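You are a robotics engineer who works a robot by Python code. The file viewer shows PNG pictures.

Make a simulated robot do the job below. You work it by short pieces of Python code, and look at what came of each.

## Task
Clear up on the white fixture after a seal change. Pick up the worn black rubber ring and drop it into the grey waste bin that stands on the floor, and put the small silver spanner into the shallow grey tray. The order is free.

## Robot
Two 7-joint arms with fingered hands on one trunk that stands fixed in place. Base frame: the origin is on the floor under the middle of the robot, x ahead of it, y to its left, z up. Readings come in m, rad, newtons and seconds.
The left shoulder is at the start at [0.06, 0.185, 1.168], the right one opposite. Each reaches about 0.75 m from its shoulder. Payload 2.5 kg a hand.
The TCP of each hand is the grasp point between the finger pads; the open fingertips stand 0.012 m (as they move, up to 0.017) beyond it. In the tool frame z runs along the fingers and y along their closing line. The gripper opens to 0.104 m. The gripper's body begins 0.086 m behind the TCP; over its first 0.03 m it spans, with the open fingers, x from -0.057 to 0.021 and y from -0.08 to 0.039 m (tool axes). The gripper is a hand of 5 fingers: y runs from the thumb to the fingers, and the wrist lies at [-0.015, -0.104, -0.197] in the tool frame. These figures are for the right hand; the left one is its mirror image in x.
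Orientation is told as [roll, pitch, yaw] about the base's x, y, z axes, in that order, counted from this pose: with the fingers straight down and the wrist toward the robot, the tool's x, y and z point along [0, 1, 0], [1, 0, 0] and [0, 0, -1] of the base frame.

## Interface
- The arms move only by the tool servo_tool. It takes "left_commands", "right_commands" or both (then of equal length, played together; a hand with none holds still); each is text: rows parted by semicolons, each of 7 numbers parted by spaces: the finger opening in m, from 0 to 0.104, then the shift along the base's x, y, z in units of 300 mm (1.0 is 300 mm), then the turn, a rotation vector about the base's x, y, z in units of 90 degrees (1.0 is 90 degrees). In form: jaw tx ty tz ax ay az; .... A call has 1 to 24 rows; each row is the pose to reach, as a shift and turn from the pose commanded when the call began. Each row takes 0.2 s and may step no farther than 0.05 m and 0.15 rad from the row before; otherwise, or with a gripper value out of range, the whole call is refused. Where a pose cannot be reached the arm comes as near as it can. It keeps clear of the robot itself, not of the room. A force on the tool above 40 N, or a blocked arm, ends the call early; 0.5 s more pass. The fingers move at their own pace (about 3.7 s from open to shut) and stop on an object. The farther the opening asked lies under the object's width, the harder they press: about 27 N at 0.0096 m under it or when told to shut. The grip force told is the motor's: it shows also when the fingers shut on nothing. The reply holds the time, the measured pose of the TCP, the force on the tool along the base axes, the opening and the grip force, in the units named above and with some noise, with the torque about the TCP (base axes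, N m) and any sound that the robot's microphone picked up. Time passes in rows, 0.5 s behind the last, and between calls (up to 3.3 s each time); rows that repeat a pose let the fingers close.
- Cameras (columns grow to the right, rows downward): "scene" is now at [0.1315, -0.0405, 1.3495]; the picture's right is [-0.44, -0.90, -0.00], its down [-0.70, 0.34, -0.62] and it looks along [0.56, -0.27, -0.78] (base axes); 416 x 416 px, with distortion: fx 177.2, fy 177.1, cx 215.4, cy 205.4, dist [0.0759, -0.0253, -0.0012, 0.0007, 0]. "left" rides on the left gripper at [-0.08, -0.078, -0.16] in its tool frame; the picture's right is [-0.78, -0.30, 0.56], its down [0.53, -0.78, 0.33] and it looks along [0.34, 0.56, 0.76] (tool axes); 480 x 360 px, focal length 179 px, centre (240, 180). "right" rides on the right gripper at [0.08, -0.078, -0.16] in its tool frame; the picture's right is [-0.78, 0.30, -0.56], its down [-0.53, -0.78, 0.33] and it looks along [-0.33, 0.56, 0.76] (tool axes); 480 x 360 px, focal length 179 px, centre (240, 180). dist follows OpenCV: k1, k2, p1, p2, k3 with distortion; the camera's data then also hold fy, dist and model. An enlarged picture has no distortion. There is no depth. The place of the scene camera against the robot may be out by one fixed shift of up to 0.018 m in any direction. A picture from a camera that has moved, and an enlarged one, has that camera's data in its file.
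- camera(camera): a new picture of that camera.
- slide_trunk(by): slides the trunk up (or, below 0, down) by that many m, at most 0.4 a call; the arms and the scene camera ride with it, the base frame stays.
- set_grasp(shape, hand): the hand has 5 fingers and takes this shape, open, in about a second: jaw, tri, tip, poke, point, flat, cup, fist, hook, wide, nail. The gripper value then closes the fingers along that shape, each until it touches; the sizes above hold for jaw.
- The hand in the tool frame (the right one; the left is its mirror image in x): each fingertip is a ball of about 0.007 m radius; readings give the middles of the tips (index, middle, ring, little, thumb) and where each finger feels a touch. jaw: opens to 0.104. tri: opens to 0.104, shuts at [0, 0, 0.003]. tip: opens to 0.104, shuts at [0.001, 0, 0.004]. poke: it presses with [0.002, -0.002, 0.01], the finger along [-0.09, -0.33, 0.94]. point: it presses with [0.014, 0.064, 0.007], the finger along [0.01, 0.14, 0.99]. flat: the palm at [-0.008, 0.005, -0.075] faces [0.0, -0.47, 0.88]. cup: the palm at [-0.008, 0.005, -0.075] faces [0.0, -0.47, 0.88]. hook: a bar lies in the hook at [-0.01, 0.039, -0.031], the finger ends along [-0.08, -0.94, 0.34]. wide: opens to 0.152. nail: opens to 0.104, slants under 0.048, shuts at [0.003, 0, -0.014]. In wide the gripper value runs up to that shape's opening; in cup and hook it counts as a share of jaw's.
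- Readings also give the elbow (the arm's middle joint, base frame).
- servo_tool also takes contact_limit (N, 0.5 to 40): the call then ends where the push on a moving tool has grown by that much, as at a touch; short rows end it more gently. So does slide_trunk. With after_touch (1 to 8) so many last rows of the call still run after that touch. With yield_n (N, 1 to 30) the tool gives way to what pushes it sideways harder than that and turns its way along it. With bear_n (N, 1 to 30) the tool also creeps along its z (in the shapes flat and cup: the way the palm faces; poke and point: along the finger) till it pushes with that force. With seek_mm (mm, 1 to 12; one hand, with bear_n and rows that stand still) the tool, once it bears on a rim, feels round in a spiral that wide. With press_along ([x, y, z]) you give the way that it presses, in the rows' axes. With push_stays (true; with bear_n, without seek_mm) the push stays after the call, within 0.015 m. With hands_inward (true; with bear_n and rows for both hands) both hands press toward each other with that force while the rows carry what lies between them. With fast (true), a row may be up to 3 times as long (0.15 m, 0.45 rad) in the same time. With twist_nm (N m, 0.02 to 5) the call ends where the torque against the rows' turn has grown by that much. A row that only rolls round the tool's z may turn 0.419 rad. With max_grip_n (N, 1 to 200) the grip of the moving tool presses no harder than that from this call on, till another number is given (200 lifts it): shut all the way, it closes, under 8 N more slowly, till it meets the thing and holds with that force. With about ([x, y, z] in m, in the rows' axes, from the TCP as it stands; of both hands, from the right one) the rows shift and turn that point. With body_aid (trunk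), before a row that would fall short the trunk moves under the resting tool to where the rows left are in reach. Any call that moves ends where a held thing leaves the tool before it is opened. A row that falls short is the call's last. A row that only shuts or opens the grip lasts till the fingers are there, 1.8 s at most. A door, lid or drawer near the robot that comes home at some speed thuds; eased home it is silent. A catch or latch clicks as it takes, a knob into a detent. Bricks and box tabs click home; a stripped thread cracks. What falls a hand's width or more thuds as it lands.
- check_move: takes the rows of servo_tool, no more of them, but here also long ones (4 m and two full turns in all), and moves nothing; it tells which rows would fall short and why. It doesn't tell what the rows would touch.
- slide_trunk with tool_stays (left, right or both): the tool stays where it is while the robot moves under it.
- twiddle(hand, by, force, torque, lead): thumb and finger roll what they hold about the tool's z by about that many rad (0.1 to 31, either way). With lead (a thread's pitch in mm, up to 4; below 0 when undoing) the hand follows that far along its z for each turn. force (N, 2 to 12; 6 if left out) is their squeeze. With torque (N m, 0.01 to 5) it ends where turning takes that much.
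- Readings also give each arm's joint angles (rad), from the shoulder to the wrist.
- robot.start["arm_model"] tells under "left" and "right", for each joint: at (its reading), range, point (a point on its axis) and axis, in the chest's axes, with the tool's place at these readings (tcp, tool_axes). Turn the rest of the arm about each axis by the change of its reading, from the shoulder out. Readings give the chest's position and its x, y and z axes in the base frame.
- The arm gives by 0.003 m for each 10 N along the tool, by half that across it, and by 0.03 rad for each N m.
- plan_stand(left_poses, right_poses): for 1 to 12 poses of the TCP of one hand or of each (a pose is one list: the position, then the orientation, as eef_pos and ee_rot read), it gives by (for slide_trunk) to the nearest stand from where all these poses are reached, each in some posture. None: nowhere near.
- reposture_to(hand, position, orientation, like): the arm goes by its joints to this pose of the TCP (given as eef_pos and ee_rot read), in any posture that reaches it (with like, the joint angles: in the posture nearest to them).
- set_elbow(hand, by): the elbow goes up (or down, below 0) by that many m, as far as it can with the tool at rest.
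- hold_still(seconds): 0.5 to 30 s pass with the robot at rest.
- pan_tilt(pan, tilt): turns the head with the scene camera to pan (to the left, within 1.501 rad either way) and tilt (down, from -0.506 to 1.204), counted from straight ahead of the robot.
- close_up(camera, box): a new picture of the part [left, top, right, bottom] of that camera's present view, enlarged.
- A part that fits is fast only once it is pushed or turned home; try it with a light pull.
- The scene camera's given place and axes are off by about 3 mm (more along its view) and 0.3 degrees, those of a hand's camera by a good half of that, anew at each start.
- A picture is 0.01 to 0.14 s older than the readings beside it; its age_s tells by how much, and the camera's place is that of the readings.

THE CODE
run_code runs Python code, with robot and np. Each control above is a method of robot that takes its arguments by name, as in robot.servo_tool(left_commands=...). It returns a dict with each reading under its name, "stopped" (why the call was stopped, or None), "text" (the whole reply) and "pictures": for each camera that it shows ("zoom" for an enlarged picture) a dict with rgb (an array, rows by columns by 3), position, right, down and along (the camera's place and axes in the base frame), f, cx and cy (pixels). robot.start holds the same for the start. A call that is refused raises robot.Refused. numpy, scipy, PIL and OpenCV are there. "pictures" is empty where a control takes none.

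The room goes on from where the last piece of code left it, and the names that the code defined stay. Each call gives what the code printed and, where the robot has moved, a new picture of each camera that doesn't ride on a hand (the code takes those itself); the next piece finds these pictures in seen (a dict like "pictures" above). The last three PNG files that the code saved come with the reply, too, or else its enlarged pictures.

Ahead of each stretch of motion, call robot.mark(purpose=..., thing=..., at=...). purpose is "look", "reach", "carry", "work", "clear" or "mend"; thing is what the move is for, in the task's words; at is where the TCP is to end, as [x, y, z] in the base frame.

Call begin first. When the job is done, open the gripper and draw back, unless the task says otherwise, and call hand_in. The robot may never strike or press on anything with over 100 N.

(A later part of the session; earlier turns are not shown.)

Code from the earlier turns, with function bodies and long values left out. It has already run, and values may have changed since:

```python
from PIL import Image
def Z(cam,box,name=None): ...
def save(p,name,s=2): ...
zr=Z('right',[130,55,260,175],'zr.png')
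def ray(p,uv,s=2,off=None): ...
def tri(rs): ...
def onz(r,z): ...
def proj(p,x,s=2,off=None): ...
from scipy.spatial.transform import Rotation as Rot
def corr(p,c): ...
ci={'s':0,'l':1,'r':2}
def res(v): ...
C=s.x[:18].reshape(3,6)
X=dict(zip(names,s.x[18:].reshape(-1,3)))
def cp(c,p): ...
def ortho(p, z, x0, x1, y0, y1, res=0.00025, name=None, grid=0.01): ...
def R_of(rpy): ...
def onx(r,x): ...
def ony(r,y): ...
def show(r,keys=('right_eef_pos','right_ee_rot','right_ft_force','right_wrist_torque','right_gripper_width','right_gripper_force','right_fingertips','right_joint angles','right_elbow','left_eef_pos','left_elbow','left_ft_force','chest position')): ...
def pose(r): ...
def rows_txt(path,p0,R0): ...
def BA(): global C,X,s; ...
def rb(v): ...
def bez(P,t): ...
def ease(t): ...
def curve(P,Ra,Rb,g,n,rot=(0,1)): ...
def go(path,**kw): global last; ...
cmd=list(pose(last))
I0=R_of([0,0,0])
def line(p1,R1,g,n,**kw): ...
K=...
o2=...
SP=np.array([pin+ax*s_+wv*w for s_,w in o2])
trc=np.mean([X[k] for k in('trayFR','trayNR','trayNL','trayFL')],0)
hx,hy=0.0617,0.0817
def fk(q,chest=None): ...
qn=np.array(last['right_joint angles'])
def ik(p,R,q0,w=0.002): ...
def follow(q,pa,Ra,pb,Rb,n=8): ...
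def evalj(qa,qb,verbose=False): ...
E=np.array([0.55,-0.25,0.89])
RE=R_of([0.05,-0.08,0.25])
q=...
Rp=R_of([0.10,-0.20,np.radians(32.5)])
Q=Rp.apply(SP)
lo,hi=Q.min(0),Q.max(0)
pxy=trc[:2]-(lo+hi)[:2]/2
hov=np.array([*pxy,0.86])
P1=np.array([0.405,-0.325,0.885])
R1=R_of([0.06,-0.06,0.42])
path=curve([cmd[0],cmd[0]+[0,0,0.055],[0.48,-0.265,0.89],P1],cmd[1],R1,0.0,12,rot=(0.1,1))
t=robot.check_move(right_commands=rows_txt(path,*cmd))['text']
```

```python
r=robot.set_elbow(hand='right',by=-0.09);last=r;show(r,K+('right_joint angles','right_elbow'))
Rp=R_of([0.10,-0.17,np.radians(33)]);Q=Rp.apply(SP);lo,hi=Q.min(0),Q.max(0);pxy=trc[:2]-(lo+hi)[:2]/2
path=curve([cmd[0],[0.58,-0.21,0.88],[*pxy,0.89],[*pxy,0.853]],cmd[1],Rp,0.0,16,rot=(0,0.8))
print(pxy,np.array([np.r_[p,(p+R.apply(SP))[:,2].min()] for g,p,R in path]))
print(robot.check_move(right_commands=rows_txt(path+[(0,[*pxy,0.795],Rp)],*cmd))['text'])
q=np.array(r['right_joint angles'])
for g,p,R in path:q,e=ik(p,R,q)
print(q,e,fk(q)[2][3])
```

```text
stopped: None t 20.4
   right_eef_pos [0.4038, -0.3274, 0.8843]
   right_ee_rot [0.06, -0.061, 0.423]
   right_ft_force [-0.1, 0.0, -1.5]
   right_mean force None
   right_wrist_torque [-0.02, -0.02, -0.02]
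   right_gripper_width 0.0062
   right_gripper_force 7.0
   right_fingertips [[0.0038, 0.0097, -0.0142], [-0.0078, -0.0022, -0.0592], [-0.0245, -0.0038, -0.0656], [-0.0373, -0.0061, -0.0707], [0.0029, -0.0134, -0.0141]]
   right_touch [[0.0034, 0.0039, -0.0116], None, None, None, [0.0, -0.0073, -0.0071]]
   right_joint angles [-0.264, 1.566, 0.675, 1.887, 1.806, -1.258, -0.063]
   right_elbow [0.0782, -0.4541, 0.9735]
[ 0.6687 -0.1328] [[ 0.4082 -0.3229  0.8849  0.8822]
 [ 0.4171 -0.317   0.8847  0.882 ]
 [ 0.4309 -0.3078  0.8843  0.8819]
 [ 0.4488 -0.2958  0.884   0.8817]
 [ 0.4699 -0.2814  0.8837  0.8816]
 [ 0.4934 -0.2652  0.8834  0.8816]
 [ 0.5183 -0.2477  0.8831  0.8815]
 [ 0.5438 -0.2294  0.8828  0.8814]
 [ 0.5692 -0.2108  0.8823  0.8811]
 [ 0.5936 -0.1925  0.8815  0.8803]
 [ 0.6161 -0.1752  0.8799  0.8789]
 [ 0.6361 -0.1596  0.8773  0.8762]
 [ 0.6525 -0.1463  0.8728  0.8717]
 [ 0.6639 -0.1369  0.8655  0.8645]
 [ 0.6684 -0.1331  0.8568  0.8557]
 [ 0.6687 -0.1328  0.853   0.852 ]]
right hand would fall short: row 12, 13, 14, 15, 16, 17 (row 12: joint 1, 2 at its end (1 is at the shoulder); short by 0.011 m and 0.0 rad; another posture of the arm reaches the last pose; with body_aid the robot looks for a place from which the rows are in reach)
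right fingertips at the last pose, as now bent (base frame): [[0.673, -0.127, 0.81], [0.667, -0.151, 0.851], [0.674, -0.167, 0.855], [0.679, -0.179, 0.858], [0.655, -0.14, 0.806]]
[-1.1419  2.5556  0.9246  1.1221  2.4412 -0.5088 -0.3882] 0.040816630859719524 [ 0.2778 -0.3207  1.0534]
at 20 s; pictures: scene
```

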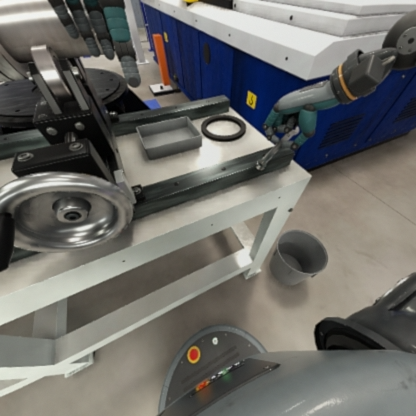

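```python
print(last['text'])
qn=np.array(last['right_joint angles'])
for E,RE in (([0.46,-0.29,0.90],[0.07,-0.08,0.45]),([0.50,-0.26,0.905],[0.08,-0.10,0.5]),([0.50,-0.27,0.93],[0.08,-0.10,0.5]),([0.55,-0.24,0.92],[0.08,-0.12,0.52])):
    print(E)
    for q1,q2 in ((0.2,1.1),(0.5,1.1),(0.9,1.1),(1.3,1.1)):
        qe,e=ik(np.array(E),R_of(RE),np.array([q1,q2,0.3-q1,1.7,1.6,-1.4,-0.1]))
        print('   ',qe,round(e,4),fk(qe)[2][3],evalj(qn,qe))
```

```text
clock: 20.4
left_eef_pos: [0.4388, -0.0522, 1.0616]
left_ee_rot: [0.001, 0.001, 0.001]
left_ft_force: [0.2, 0.5, -0.2]
left_wrist_torque: [0.01, -0.01, 0.02]
left_gripper_width: 0.1036
left_gripper_force: 0.2
left_shape: jaw
left_fingertips: [[-0.0058, 0.0585, 0.0033], [0.0106, 0.0593, 0.0038], [0.0281, 0.0596, -0.0004], [0.0431, 0.0572, -0.0195], [-0.0003, -0.0585, 0.0023]]
left_joint angles: [2.276, 0.068, -1.382, 1.213, 1.559, -1.772, 1.15]
left_elbow: [0.2593, 0.1854, 1.1452]
right_eef_pos: [0.4038, -0.3274, 0.8843]
right_ee_rot: [0.06, -0.061, 0.423]
right_ft_force: [-0.1, 0.0, -1.5]
right_wrist_torque: [-0.02, -0.02, -0.02]
right_gripper_width: 0.0062
right_gripper_force: 7.0
right_shape: nail
right_fingertips: [[0.0038, 0.0097, -0.0142], [-0.0078, -0.0022, -0.0592], [-0.0245, -0.0038, -0.0656], [-0.0373, -0.0061, -0.0707], [0.0029, -0.0134, -0.0141]]
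right_touch: [[0.0034, 0.0039, -0.0116], -, -, -, [0.0, -0.0073, -0.0071]]
right_joint angles: [-0.264, 1.566, 0.675, 1.887, 1.806, -1.258, -0.063]
right_elbow: [0.0782, -0.4541, 0.9735]
right hand out of reach, approached as far as the arm can: row 1
trunk travel left (down, up): [-0.523, 0.327]
chest position: [0.0027, -0.0017, 0.9676]
chest axes: [[1.0, 0.0, -0.0031], [0.0, 1.0, 0.0022], [0.0031, -0.0022, 1.0]]
head pan, tilt: [-0.45, 0.894]
[0.46, -0.29, 0.9]
    [ 0.9719  0.9858 -0.191   1.7099  1.3735 -1.7094 -0.0209] 0.0 [ 0.1968 -0.4076  0.8976] [0.0313 0.1675 0.8716 0.9    0.1244]
    [ 1.0051  1.0567 -0.2868  1.7098  1.4377 -1.6336 -0.0082] 0.0 [ 0.1866 -0.4169  0.9096] [0.0272 0.1693 0.8735 0.9    0.1151]
    [ 1.1181  1.175  -0.5072  1.7096  1.5484 -1.499   0.0022] 0.0 [ 0.1694 -0.43    0.9335] [0.0216 0.1737 0.8761 0.9    0.1004]
    [ 1.3785  1.2808 -0.8794  1.7094  1.6672 -1.3553 -0.0032] 0.0 [ 0.1527 -0.439   0.9622] [0.0159 0.184  0.8774 0.9    0.0876]
[0.5, -0.26, 0.905]
    [ 1.1076  0.8245 -0.287   1.5638  1.2773 -1.7084 -0.0778] 0.0 [ 0.2363 -0.379   0.9006] [0.0471 0.2262 0.8614 0.905  0.1935]
    [ 1.1438  0.8915 -0.3899  1.5636  1.3508 -1.6359 -0.0587] 0.0 [ 0.2275 -0.3899  0.9113] [0.0432 0.2309 0.8636 0.905  0.1833]
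    [ 1.2383  0.9952 -0.5915  1.5635  1.4695 -1.5136 -0.0389] 0.0 [ 0.2132 -0.4051  0.9319] [0.037  0.2409 0.8664 0.905  0.168 ]
    [ 1.4261  1.097  -0.9016  1.5633  1.6087 -1.3679 -0.0344] 0.0 [ 0.1975 -0.4177  0.9597] [0.0301 0.2578 0.8682 0.905  0.1531]
[0.5, -0.27, 0.93]
    [ 1.2061  0.8158 -0.2975  1.49    1.2815 -1.7657 -0.1025] 0.0001 [ 0.2437 -0.3772  0.9175] [0.0493 0.2391 0.8718 0.93   0.1992]
    [ 1.2411  0.8791 -0.4006  1.4899  1.3578 -1.6968 -0.0847] 0.0 [ 0.2346 -0.3876  0.9269] [0.045  0.244  0.8734 0.93   0.189 ]
    [ 1.3288  0.9757 -0.5964  1.4897  1.4789 -1.5822 -0.0671] 0.0 [ 0.22   -0.4019  0.9448] [0.0383 0.2541 0.8754 0.93   0.174 ]
    [ 1.4989  1.072  -0.8909  1.4895  1.6212 -1.4447 -0.0643] 0.0 [ 0.2034 -0.4143  0.9695] [0.0309 0.2702 0.8761 0.93   0.1594]
[0.55, -0.24, 0.92]
    [ 1.2773  0.6663 -0.3746  1.3059  1.1723 -1.6741 -0.1797] 0.0001 [ 0.2729 -0.3458  0.9223] [0.0737 0.2973 0.854  0.92   0.2791]
    [ 1.3125  0.7251 -0.4856  1.3058  1.2596 -1.6101 -0.1559] 0.0 [ 0.2659 -0.3567  0.9311] [0.0684 0.306  0.8558 0.92   0.2674]
    [ 1.3907  0.8104 -0.6797  1.3056  1.3946 -1.5055 -0.13  ] 0.0 [ 0.2549 -0.3716  0.9475] [0.0604 0.3216 0.8575 0.92   0.2507]
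    [ 1.524   0.8935 -0.9454  1.3054  1.5531 -1.3787 -0.1176] 0.0 [ 0.2422 -0.3849  0.9704] [0.0516 0.3448 0.8585 0.92   0.2343]
at 20 s; pictures: none, as the robot has not moved
```

```python
E=np.array([0.46,-0.29,0.90]);RE=[0.07,-0.08,0.45]
qe,e=ik(E,R_of(RE),np.array([0.5,1.1,-0.2,1.7,1.6,-1.4,-0.1]))
evalj(qn,qe,True)
low=min((fk(qn+(qe-qn)*u)[0]+fk(qn+(qe-qn)*u)[1].apply(SP))[:,2].min() for u in np.linspace(0,1,20));print(low)
if low>0.853:
    r=robot.reposture_to(hand='right',position=list(map(float,E)),orientation=RE,like=[float(v) for v in qe]);last=r;print(r['text'])
    cmd[:]=[E,R_of(RE)]
    h5z=Z('right',[150,150,310,290],'h5z.png')
    path=curve([cmd[0],[0.58,-0.205,0.89],[*pxy,0.89],[*pxy,0.853]],cmd[1],Rp,0.0,14,rot=(0,0.8))
    print(robot.check_move(right_commands=rows_txt(path+[(0,[*pxy,0.795],Rp)],*cmd))['text'])
```

```text
[ 0.4017 -0.3233  0.8844] [ 0.057  -0.063   0.4244] elbow [ 0.0781 -0.4547  0.974 ] cam [ 0.2838 -0.2952  1.0533]
[ 0.4013 -0.3338  0.8832] [ 0.0673 -0.0714  0.3909] elbow [ 0.0762 -0.4548  0.9632] cam [ 0.2838 -0.304   1.052 ]
[ 0.4018 -0.3414  0.8812] [ 0.0805 -0.0789  0.3643] elbow [ 0.0767 -0.4544  0.952 ] cam [ 0.2847 -0.3111  1.0502]
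[ 0.4034 -0.3461  0.8789] [ 0.0951 -0.085   0.3449] elbow [ 0.0797 -0.4534  0.9411] cam [ 0.2867 -0.3163  1.0482]
[ 0.4062 -0.348   0.8765] [ 0.1096 -0.0899  0.333 ] elbow [ 0.0849 -0.4517  0.9307] cam [ 0.2899 -0.3195  1.0463]
[ 0.4103 -0.3471  0.8746] [ 0.1226 -0.0935  0.3284] elbow [ 0.0925 -0.4494  0.9213] cam [ 0.2942 -0.3206  1.0449]
[ 0.4155 -0.3439  0.8735] [ 0.1327 -0.0958  0.3308] elbow [ 0.1021 -0.4465  0.9133] cam [ 0.2995 -0.3194  1.0442]
[ 0.4218 -0.3384  0.8736] [ 0.1386 -0.0969  0.3397] elbow [ 0.1135 -0.4431  0.907 ] cam [ 0.3057 -0.3161  1.0445]
[ 0.4289 -0.3311  0.8752] [ 0.1391 -0.0967  0.3544] elbow [ 0.1265 -0.439   0.9027] cam [ 0.3126 -0.3105  1.0462]
[ 0.4366 -0.3222  0.8785] [ 0.1333 -0.0951  0.3741] elbow [ 0.1407 -0.4343  0.9006] cam [ 0.3198 -0.3029  1.0493]
[ 0.4445 -0.3121  0.8837] [ 0.1202 -0.092   0.3974] elbow [ 0.1557 -0.4291  0.901 ] cam [ 0.3269 -0.2932  1.054 ]
[ 0.4524 -0.3013  0.8909] [ 0.0992 -0.087   0.4232] elbow [ 0.1711 -0.4233  0.904 ] cam [ 0.3337 -0.2815  1.0603]
[ 0.46 -0.29  0.9 ] [ 0.07   -0.0801  0.45  ] elbow [ 0.1866 -0.4169  0.9096] cam [ 0.3398 -0.2682  1.0681]
0.8762010804424827
clock: 23.4
left_eef_pos: [0.439, -0.0522, 1.0614]
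left_ee_rot: [0.001, 0.001, 0.001]
left_ft_force: [0.2, 0.4, -0.5]
left_wrist_torque: [-0.05, 0.02, 0.01]
left_gripper_width: 0.1036
left_gripper_force: 0.1
left_shape: jaw
left_fingertips: [[-0.0058, 0.0585, 0.0033], [0.0106, 0.0593, 0.0038], [0.0281, 0.0596, -0.0004], [0.0431, 0.0572, -0.0195], [-0.0003, -0.0585, 0.0023]]
left_joint angles: [2.276, 0.068, -1.382, 1.213, 1.559, -1.772, 1.15]
left_elbow: [0.2593, 0.1854, 1.1452]
right_eef_pos: [0.4607, -0.2894, 0.8996]
right_ee_rot: [0.07, -0.078, 0.446]
right_ft_force: [0.3, 0.4, -0.2]
right_wrist_torque: [0.01, 0.01, 0.01]
right_gripper_width: 0.0059
right_gripper_force: 7.2
right_shape: nail
right_fingertips: [[0.0027, 0.0105, -0.0116], [-0.0078, -0.0022, -0.0592], [-0.0245, -0.0038, -0.0656], [-0.0373, -0.0061, -0.0707], [0.0033, -0.0112, -0.0146]]
right_touch: [[0.0005, 0.0062, -0.0083], -, -, -, [-0.0008, -0.007, -0.0077]]
right_joint angles: [1.014, 1.079, -0.309, 1.728, 1.454, -1.62, 0.01]
right_elbow: [0.1818, -0.4206, 0.9167]
trunk travel left (down, up): [-0.523, 0.327]
chest position: [0.0046, -0.0027, 0.969]
chest axes: [[1.0, 0.0, -0.0038], [0.0, 1.0, 0.002], [0.0038, -0.002, 1.0]]
head pan, tilt: [-0.45, 0.894]
every row is in reach
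right fingertips at the last pose, as now bent (base frame): [[0.675, -0.127, 0.809], [0.666, -0.151, 0.852], [0.674, -0.167, 0.856], [0.678, -0.179, 0.859], [0.656, -0.139, 0.808]]
at 23 s; pictures: scene, h5z.png
```

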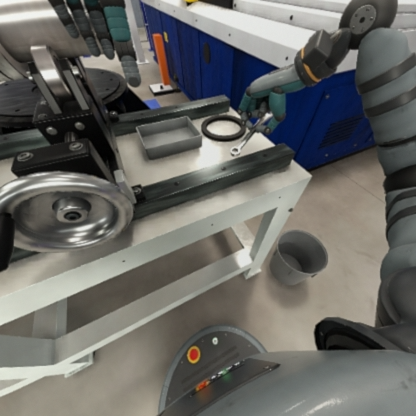

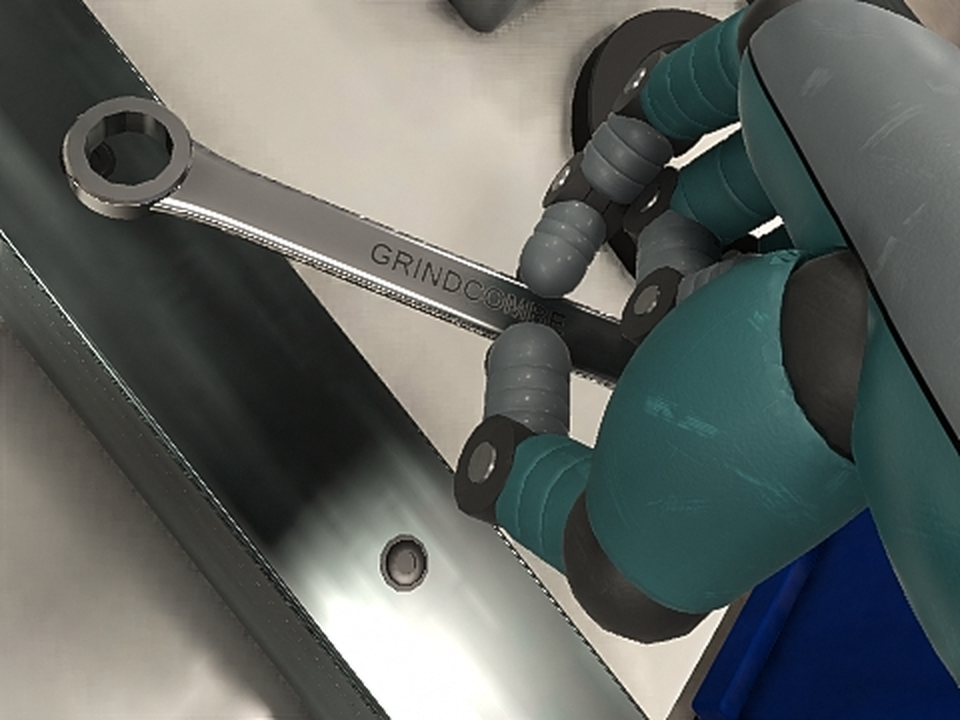

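```python
s6=Z('scene',[215,90,295,170],'s6.png')
h6z=Z('right',[150,150,310,290],'h6z.png')
l6=Z('left',[340,90,480,260],'l6.png')
```

```text
at 23 s; pictures: s6.png, h6z.png, l6.png
```

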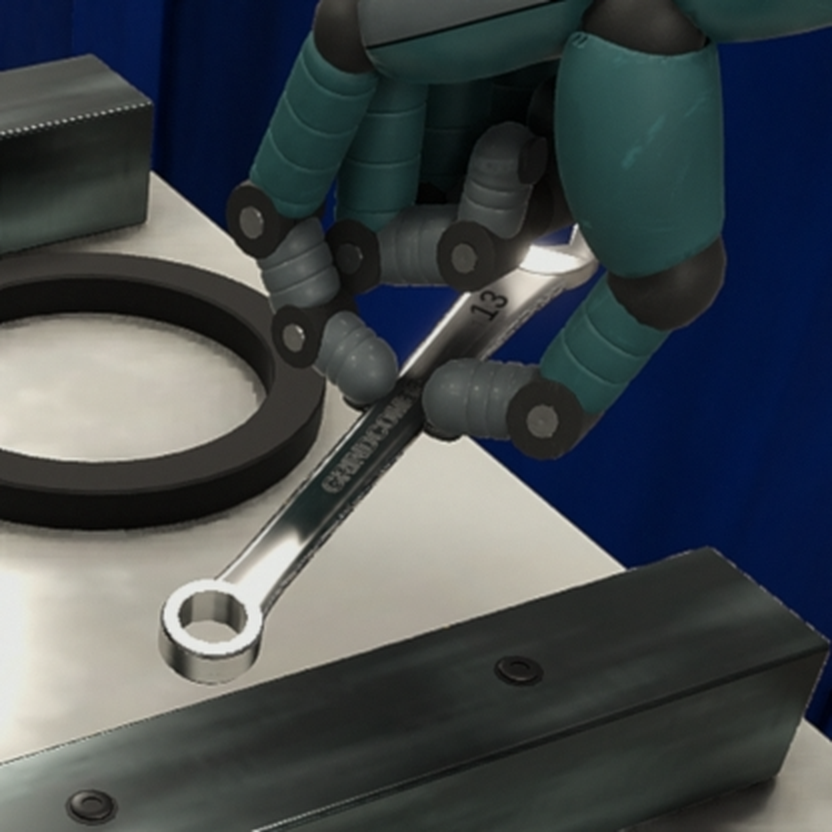

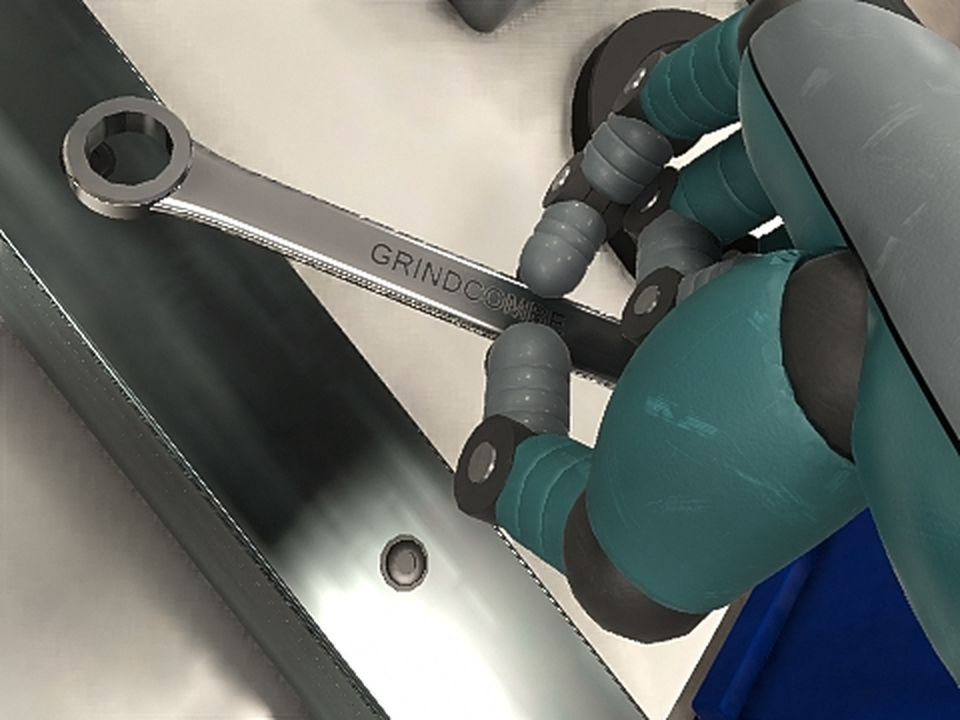

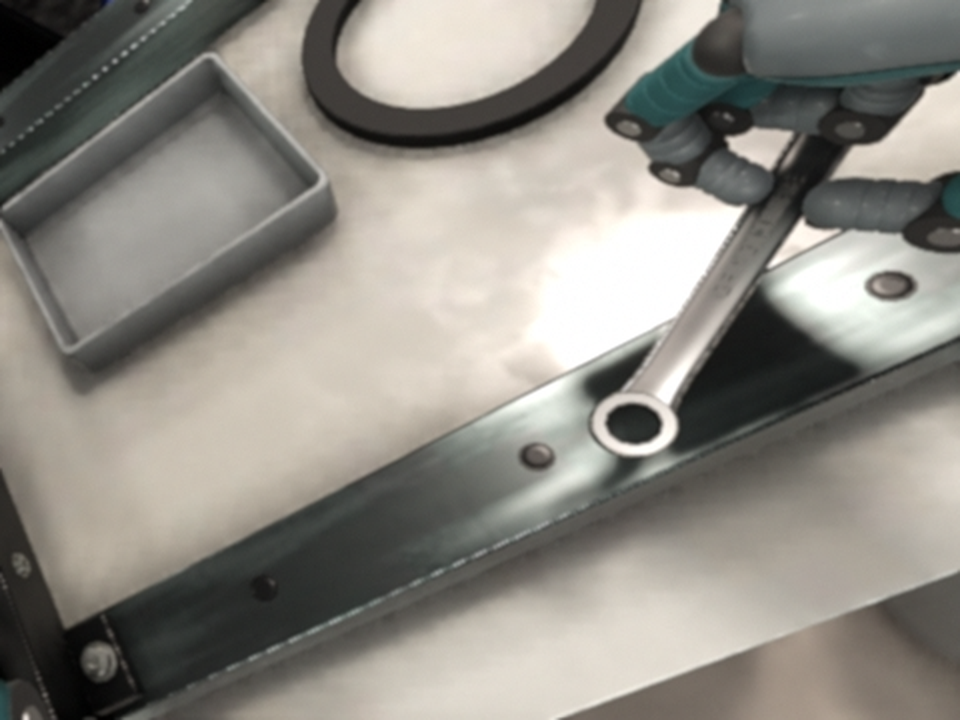

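```python
def cp(c_,p):
    cc=C[ci[c_]].copy()
    if c_=='r':
        M=np.array([p['right'],p['down'],p['along']]).T@np.array([zr['right'],zr['down'],zr['along']])
        cc=np.r_[M@cc[:3],M@cc[3:]]
    return corr(p,cc)
tcp,Rt=pose(last)
xr,e=tri([ray(cp('r',h6z),(129,150)),ray(cp('s',s6),(212,617)),ray(cp('l',l6),(635,425))]);print(xr,e)
xg,e=tri([ray(cp('r',h6z),(381,254)),ray(cp('s',s6),(334,486))]);print(xg,e)
ar,ag=Rt.inv().apply(xr-tcp),Rt.inv().apply(xg-tcp);print(ar,ag)
def outline(ar):
    rc=ar-[0,0,0.005];pin=np.array([-0.0005,0.0015,0.0085])
    ax=(rc-pin)/np.linalg.norm(rc-pin);wv=np.cross(ax,[0,0,1]);wv/=np.linalg.norm(wv)
    return np.array([rc+ax*(s_-0.080)+wv*w for s_,w in o2]),ax
SP,ax=outline(ar);print(ax,(ar-ag-[0,0,.003])/np.linalg.norm(ar-ag))
best=None
for yaw in np.arange(22,36,0.5):
    R_=R_of([0.12,-0.17,np.radians(yaw)]);Q=R_.apply(SP);lo,hi=Q.min(0),Q.max(0);m=min(hx-(hi-lo)[0]/2,hy-(hi-lo)[1]/2)
    if best is None or m>best[0]:best=(m,yaw,R_,trc[:2]-(lo+hi)[:2]/2,lo[2],hi[2])
print(best);_,yaw,Rp,pxy,lo,hi=best
path=curve([cmd[0],[0.58,-0.205,0.89],[*pxy,0.89],[*pxy,0.858]],cmd[1],Rp,0.0,16,rot=(0,0.8))
t=robot.check_move(right_commands=rows_txt(path+[(0,[*pxy,0.795],Rp)],*cmd))['text'];print(t)
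if t.startswith('every') and lo>-0.008:
    r=go(path);show(r,K+('right_joint angles','right_elbow'))
    h7=Z('right',[110,100,350,320],'h7.png')
    s7=Z('scene',[128,95,208,175],'s7.png')
    l7=Z('left',[240,80,360,185],'l7.png')
```

```text
[ 0.4194 -0.2195  0.8998] [np.float64(1.4), np.float64(0.7), np.float64(0.8)]
[ 0.4431 -0.2619  0.9059] [np.float64(1.4), np.float64(1.4)]
[-0.0071  0.0808 -0.0049] [-0.0035  0.0328  0.0043]
[-0.081   0.971  -0.2251] [-0.0736  0.9794 -0.2491]
(np.float64(0.007449803004056059), np.float64(30.5), Rotation.from_matrix(array([[ 0.8492, -0.5213, -0.084 ],
                            [ 0.5002,  0.8452, -0.1884],
                            [ 0.1692,  0.118 ,  0.9785]])), array([ 0.6673, -0.1342]), np.float64(-0.0036145211032651728), np.float64(0.019817450565995588))
every row is in reach
right fingertips at the last pose, as now bent (base frame): [[0.674, -0.128, 0.809], [0.665, -0.153, 0.851], [0.671, -0.17, 0.855], [0.676, -0.182, 0.858], [0.654, -0.14, 0.808]]
stopped: None t 27.5
   right_eef_pos [0.6675, -0.1341, 0.8591]
   right_ee_rot [0.118, -0.175, 0.536]
   right_ft_force [-0.2, -0.2, -0.5]
   right_mean force None
   right_wrist_torque [-0.01, -0.03, 0.03]
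   right_gripper_width 0.0072
   right_gripper_force 6.6
   right_fingertips [[0.0026, 0.0099, -0.0132], [-0.0078, -0.0022, -0.0592], [-0.0245, -0.0038, -0.0656], [-0.0373, -0.0061, -0.0707], [0.0034, -0.0129, -0.0149]]
   right_touch [[0.0017, 0.0055, -0.0104], None, None, None, [0.0019, -0.0066, -0.0084]]
   right_joint angles [1.445, 0.288, -0.611, 0.649, 1.121, -1.241, -0.375]
   right_elbow [0.3207, -0.2509, 0.9517]
at 28 s; pictures: scene, h7.png, s7.png, l7.png
```

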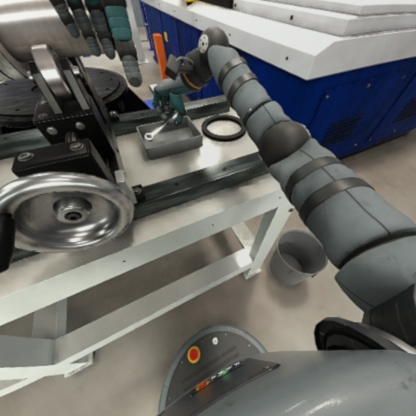

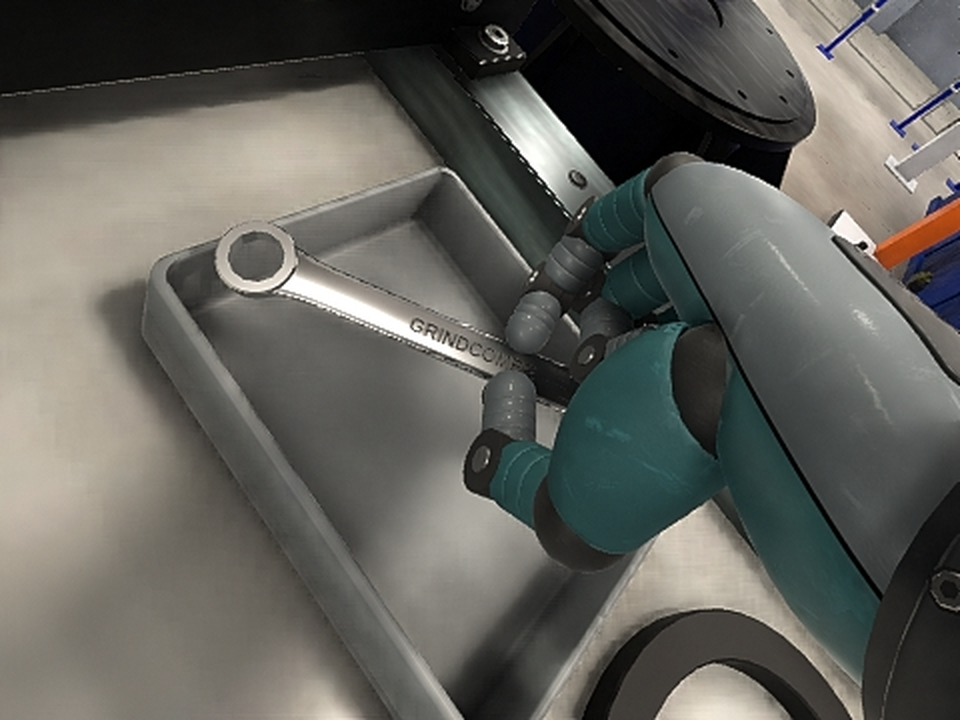

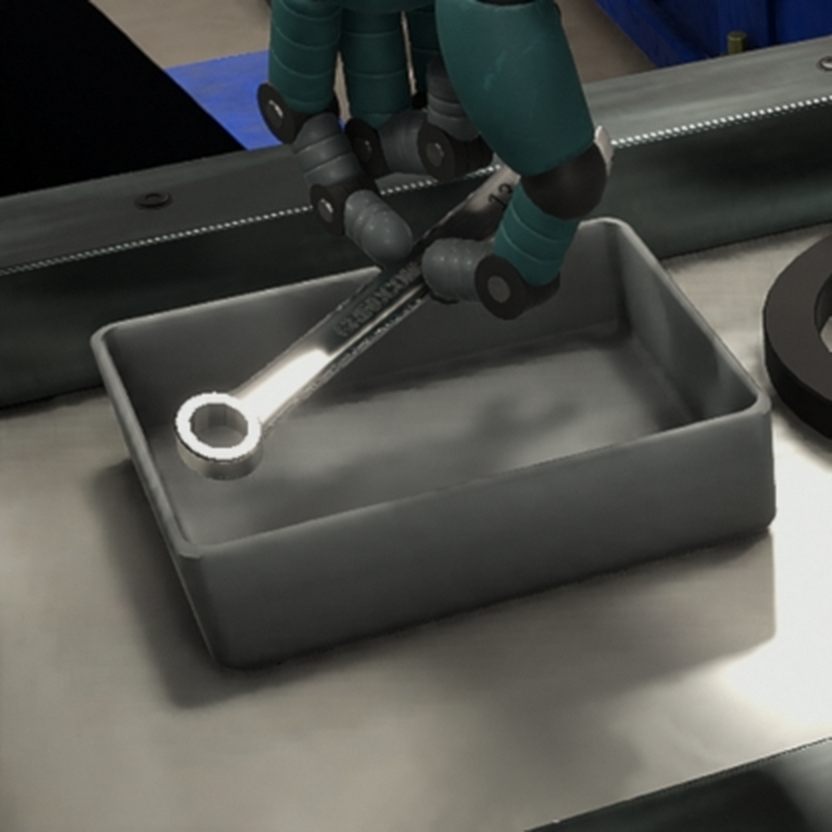

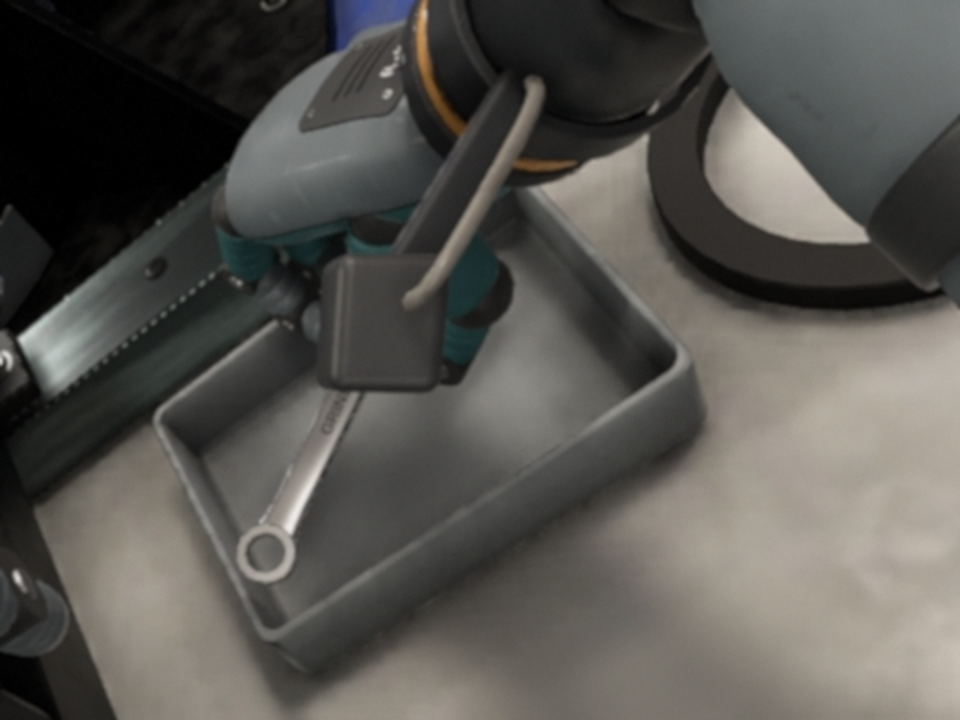

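```python
tcp,Rt=pose(last)
xr,e=tri([ray(cp('r',h7),(256,257)),ray(cp('s',s7),(219,425)),ray(cp('l',l7),(266,553))]);print(xr,e)
xg,e=tri([ray(cp('r',h7),(417,326)),ray(cp('s',s7),(343,328)),ray(cp('l',l7),(329,428))]);print(xg,e)
print('NL',tri([ray(cp('r',h7),(159,266)),ray(cp('s',s7),(190,551)),ray(cp('l',l7),(271,637))]),X['trayNL'])
print('FL',tri([ray(cp('r',h7),(444,170)),ray(cp('s',s7),(98,333)),ray(cp('l',l7),(158,415))]),X['trayFL'])
ar=Rt.inv().apply(xr-tcp);SP,ax=outline(ar);Q=tcp+Rt.apply(SP);print(ar,Q.min(0),Q.max(0),'walls',trc[:2]-[hx,hy],trc[:2]+[hx,hy])
from PIL import ImageDraw
im=Image.open('s7.png');dr=ImageDraw.Draw(im)
for u,v in proj(cp('s',s7),Q):dr.ellipse([u-1.5,v-1.5,u+1.5,v+1.5],fill='red')
im.save('ov.png')
for n,v,rad in(('thumb knuckle',[-0.043,0.0,0.021],0.010),('thumb mcp',[-0.048,-0.003,0.054],0.013),('index pip',[0.046,0.005,0.055],0.01),('little',[0.04,-0.045,0.05],0.01)):
    print(n,np.r_[tcp[:2],0.80]+Rt.apply(v),rad)
```

```text
[ 0.6174 -0.0674  0.8637] [np.float64(0.3), np.float64(0.1), np.float64(0.2)]
[ 0.6443 -0.1084  0.8675] [np.float64(0.5), np.float64(0.0), np.float64(0.5)]
NL (array([ 0.6022, -0.0496,  0.8405]), [np.float64(1.2), np.float64(0.3), np.float64(1.1)]) [ 0.6035 -0.0494  0.8399]
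FL (array([ 0.7241, -0.0496,  0.841 ]), [np.float64(0.8), np.float64(0.4), np.float64(1.2)]) [ 0.724  -0.0492  0.8399]
[-0.0081  0.083  -0.0037] [ 0.6075 -0.2028  0.8566] [ 0.7181 -0.0559  0.8776] walls [ 0.6021 -0.2127] [ 0.7255 -0.0493]
thumb knuckle [ 0.6292 -0.1597  0.813 ] 0.01
thumb mcp [ 0.6237 -0.171   0.8441] 0.013
index pip [ 0.699  -0.1172  0.8624] 0.01
little [ 0.7206 -0.1614  0.8506] 0.01
at 28 s; pictures: ov.png
```

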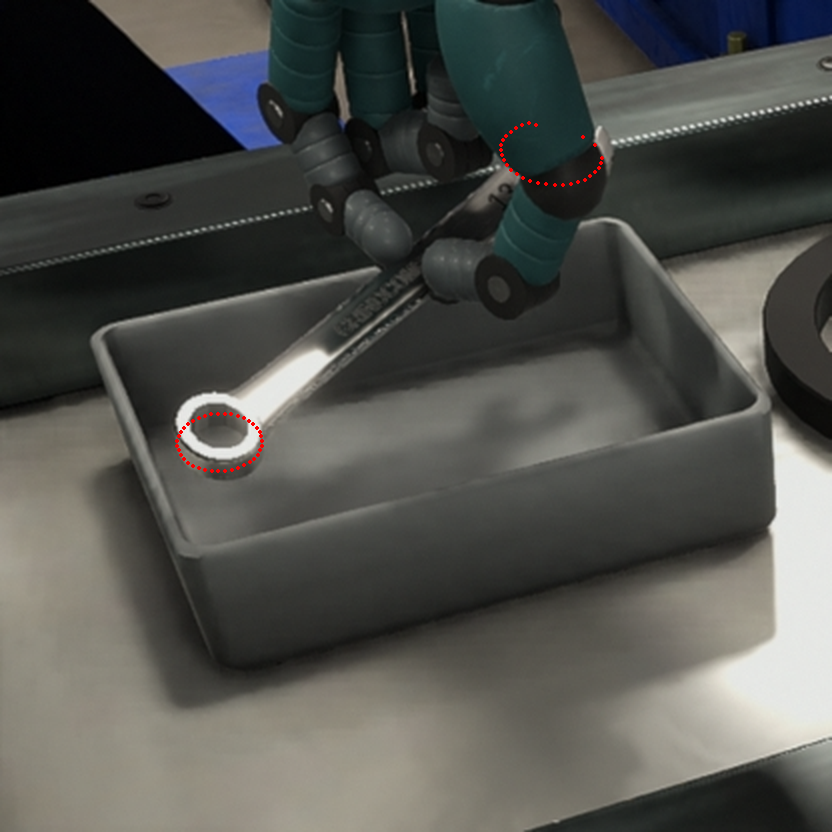

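```python
tp=np.array([cmd[0][0]+0.001,cmd[0][1]-0.0003,0.802])
robot.mark(purpose='carry',thing='small silver spanner',at=[float(v) for v in tp])
r=go(line(tp,Rp,0.0,9),contact_limit=3.5);show(r,K)
h8=Z('right',[110,100,350,320],'h8.png')
s8=Z('scene',[128,95,208,175],'s8.png')
l8=Z('left',[240,80,360,185],'l8.png')
```

```text
stopped: None t 30.4
   right_eef_pos [0.6675, -0.1336, 0.8046]
   right_ee_rot [0.12, -0.176, 0.534]
   right_ft_force [0.7, 0.3, 1.0]
   right_mean force None
   right_wrist_torque [0.02, 0.02, 0.01]
   right_gripper_width 0.0069
   right_gripper_force 6.8
   right_fingertips [[0.0045, 0.0086, -0.0139], [-0.0078, -0.0022, -0.0592], [-0.0245, -0.0038, -0.0656], [-0.0373, -0.0061, -0.0707], [0.0026, -0.0133, -0.0149]]
   right_touch [[0.0013, 0.0041, -0.0113], None, None, None, [0.0012, -0.0082, -0.0076]]
at 30 s; pictures: scene, h8.png, s8.png, l8.png
```

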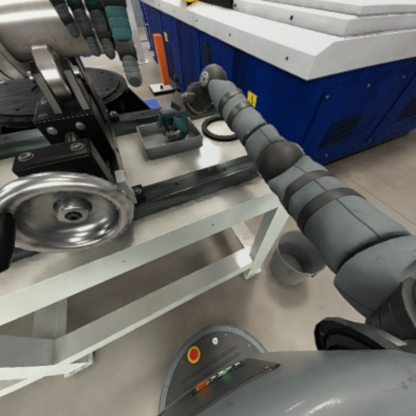

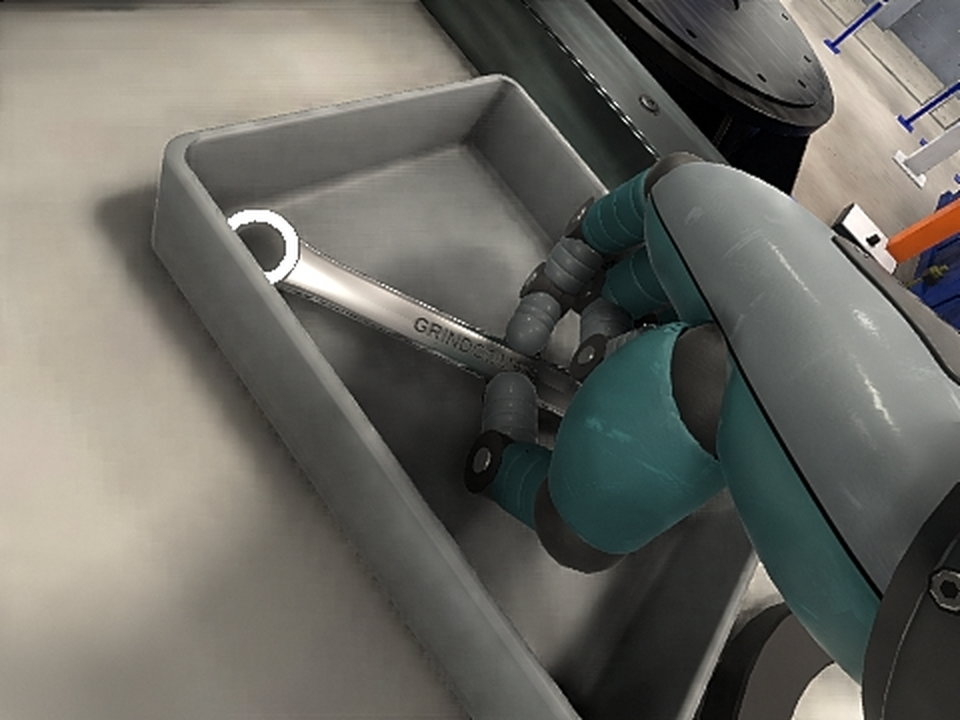

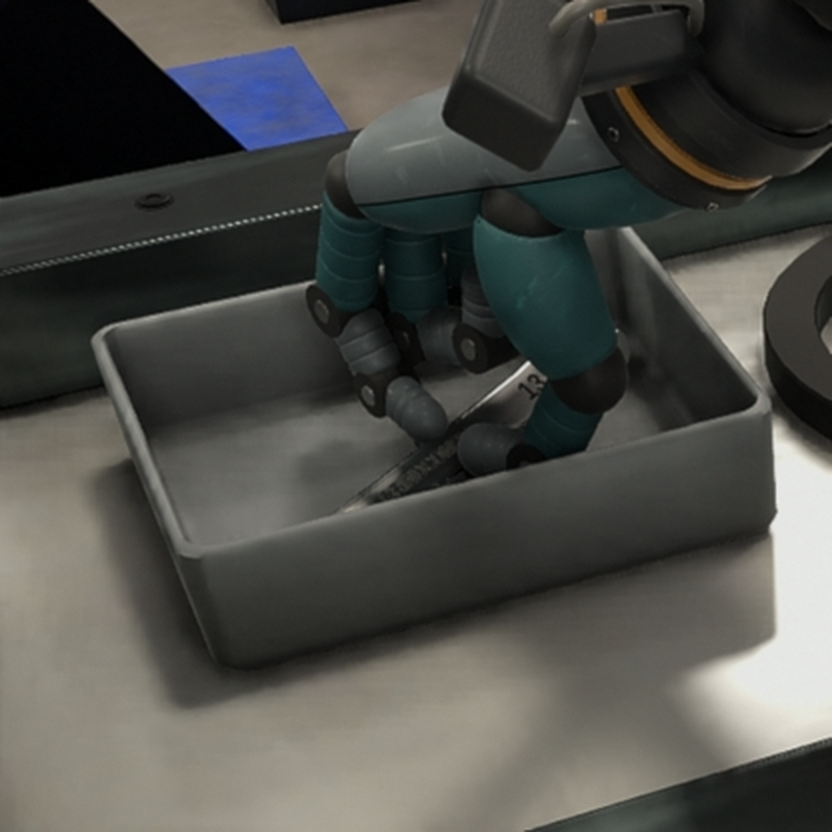

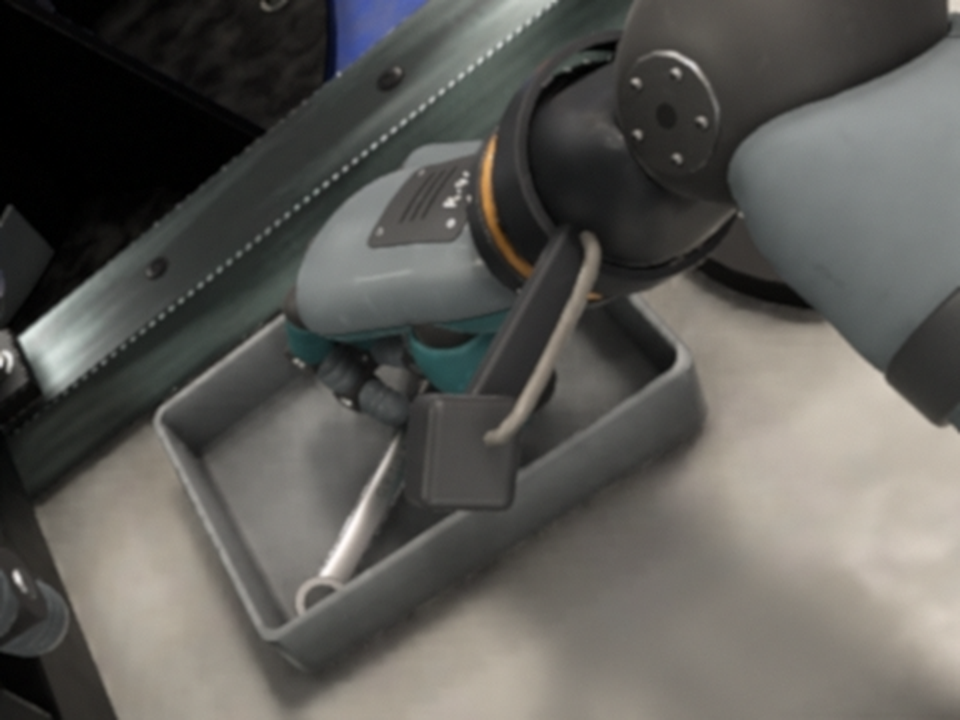

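```python
mid=np.array([0.635,-0.205,0.89]);Rm=R_of([0.06,-0.10,0.33])
robot.mark(purpose='clear',thing='small silver spanner',at=[float(v) for v in mid])
path=[(0.027,cmd[0],cmd[1])]+curve([cmd[0],cmd[0]+[0,0,0.06],cmd[0]+[0,0,0.09],mid],cmd[1],Rm,0.027,11,rot=(0.45,1))
t=robot.check_move(right_commands=rows_txt(path,*cmd))['text'];print(t)
r=go(path[:1]);show(r,K)
if r['right_gripper_width']>0.022:
    r=go(path[1:]);print(r['text'])
l9=Z('left',[245,55,425,205],'l9.png')
s9=Z('scene',[130,85,260,175],'s9.png')
h9=robot.camera(camera='right')['pictures']['right'];save(h9,'h9.png')
```

```text
every row is in reach
right fingertips at the last pose, as now bent (base frame): [[0.641, -0.2, 0.905], [0.631, -0.218, 0.948], [0.635, -0.236, 0.953], [0.636, -0.248, 0.957], [0.621, -0.209, 0.904]]
stopped: None t 31.9
   right_eef_pos [0.6678, -0.1335, 0.8027]
   right_ee_rot [0.12, -0.173, 0.533]
   right_ft_force [0.3, -0.4, -0.7]
   right_mean force [0.13, 0.0, 0.4]
   right_wrist_torque [0.02, 0.01, 0.02]
   right_gripper_width 0.0263
   right_gripper_force 0.1
   right_fingertips [[0.0019, 0.0205, -0.0133], [-0.0084, -0.0046, -0.0476], [-0.0254, -0.0066, -0.059], [-0.0362, -0.0091, -0.0638], [0.0014, -0.0209, -0.0154]]
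   right_touch None
clock: 35.2
left_eef_pos: [0.4388, -0.0521, 1.0615]
left_ee_rot: [0.001, 0.001, 0.001]
left_ft_force: [-0.3, -0.4, -0.3]
left_wrist_torque: [-0.03, -0.02, 0.0]
left_gripper_width: 0.1036
left_gripper_force: 0.1
left_shape: jaw
left_fingertips: [[-0.0058, 0.0585, 0.0033], [0.0106, 0.0593, 0.0038], [0.0281, 0.0596, -0.0004], [0.0431, 0.0572, -0.0195], [-0.0003, -0.0585, 0.0023]]
left_joint angles: [2.278, 0.066, -1.382, 1.215, 1.559, -1.773, 1.154]
left_elbow: [0.2628, 0.1822, 1.1468]
right_eef_pos: [0.6361, -0.2064, 0.8905]
right_ee_rot: [0.059, -0.099, 0.331]
right_ft_force: [-0.2, 0.8, 0.5]
right_wrist_torque: [-0.01, 0.01, -0.01]
right_gripper_width: 0.0263
right_gripper_force: 0.1
right_shape: nail
right_fingertips: [[0.0019, 0.0205, -0.0133], [-0.0078, -0.0038, -0.0467], [-0.025, -0.0067, -0.0546], [-0.0359, -0.009, -0.0621], [0.0014, -0.0209, -0.0154]]
right_joint angles: [1.431, 0.497, -0.668, 0.974, 1.035, -1.4, -0.07]
right_elbow: [0.3033, -0.3037, 0.9503]
right joints allow a turn about the tool's z of: [1.396, -0.349]
trunk travel left (down, up): [-0.523, 0.327]
chest position: [0.0035, -0.001, 0.9692]
chest axes: [[1.0, 0.0, -0.0045], [0.0, 1.0, 0.0013], [0.0045, -0.0013, 1.0]]
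head pan, tilt: [-0.45, 0.894]
at 35 s; pictures: scene, l9.png, s9.png, h9.png
```

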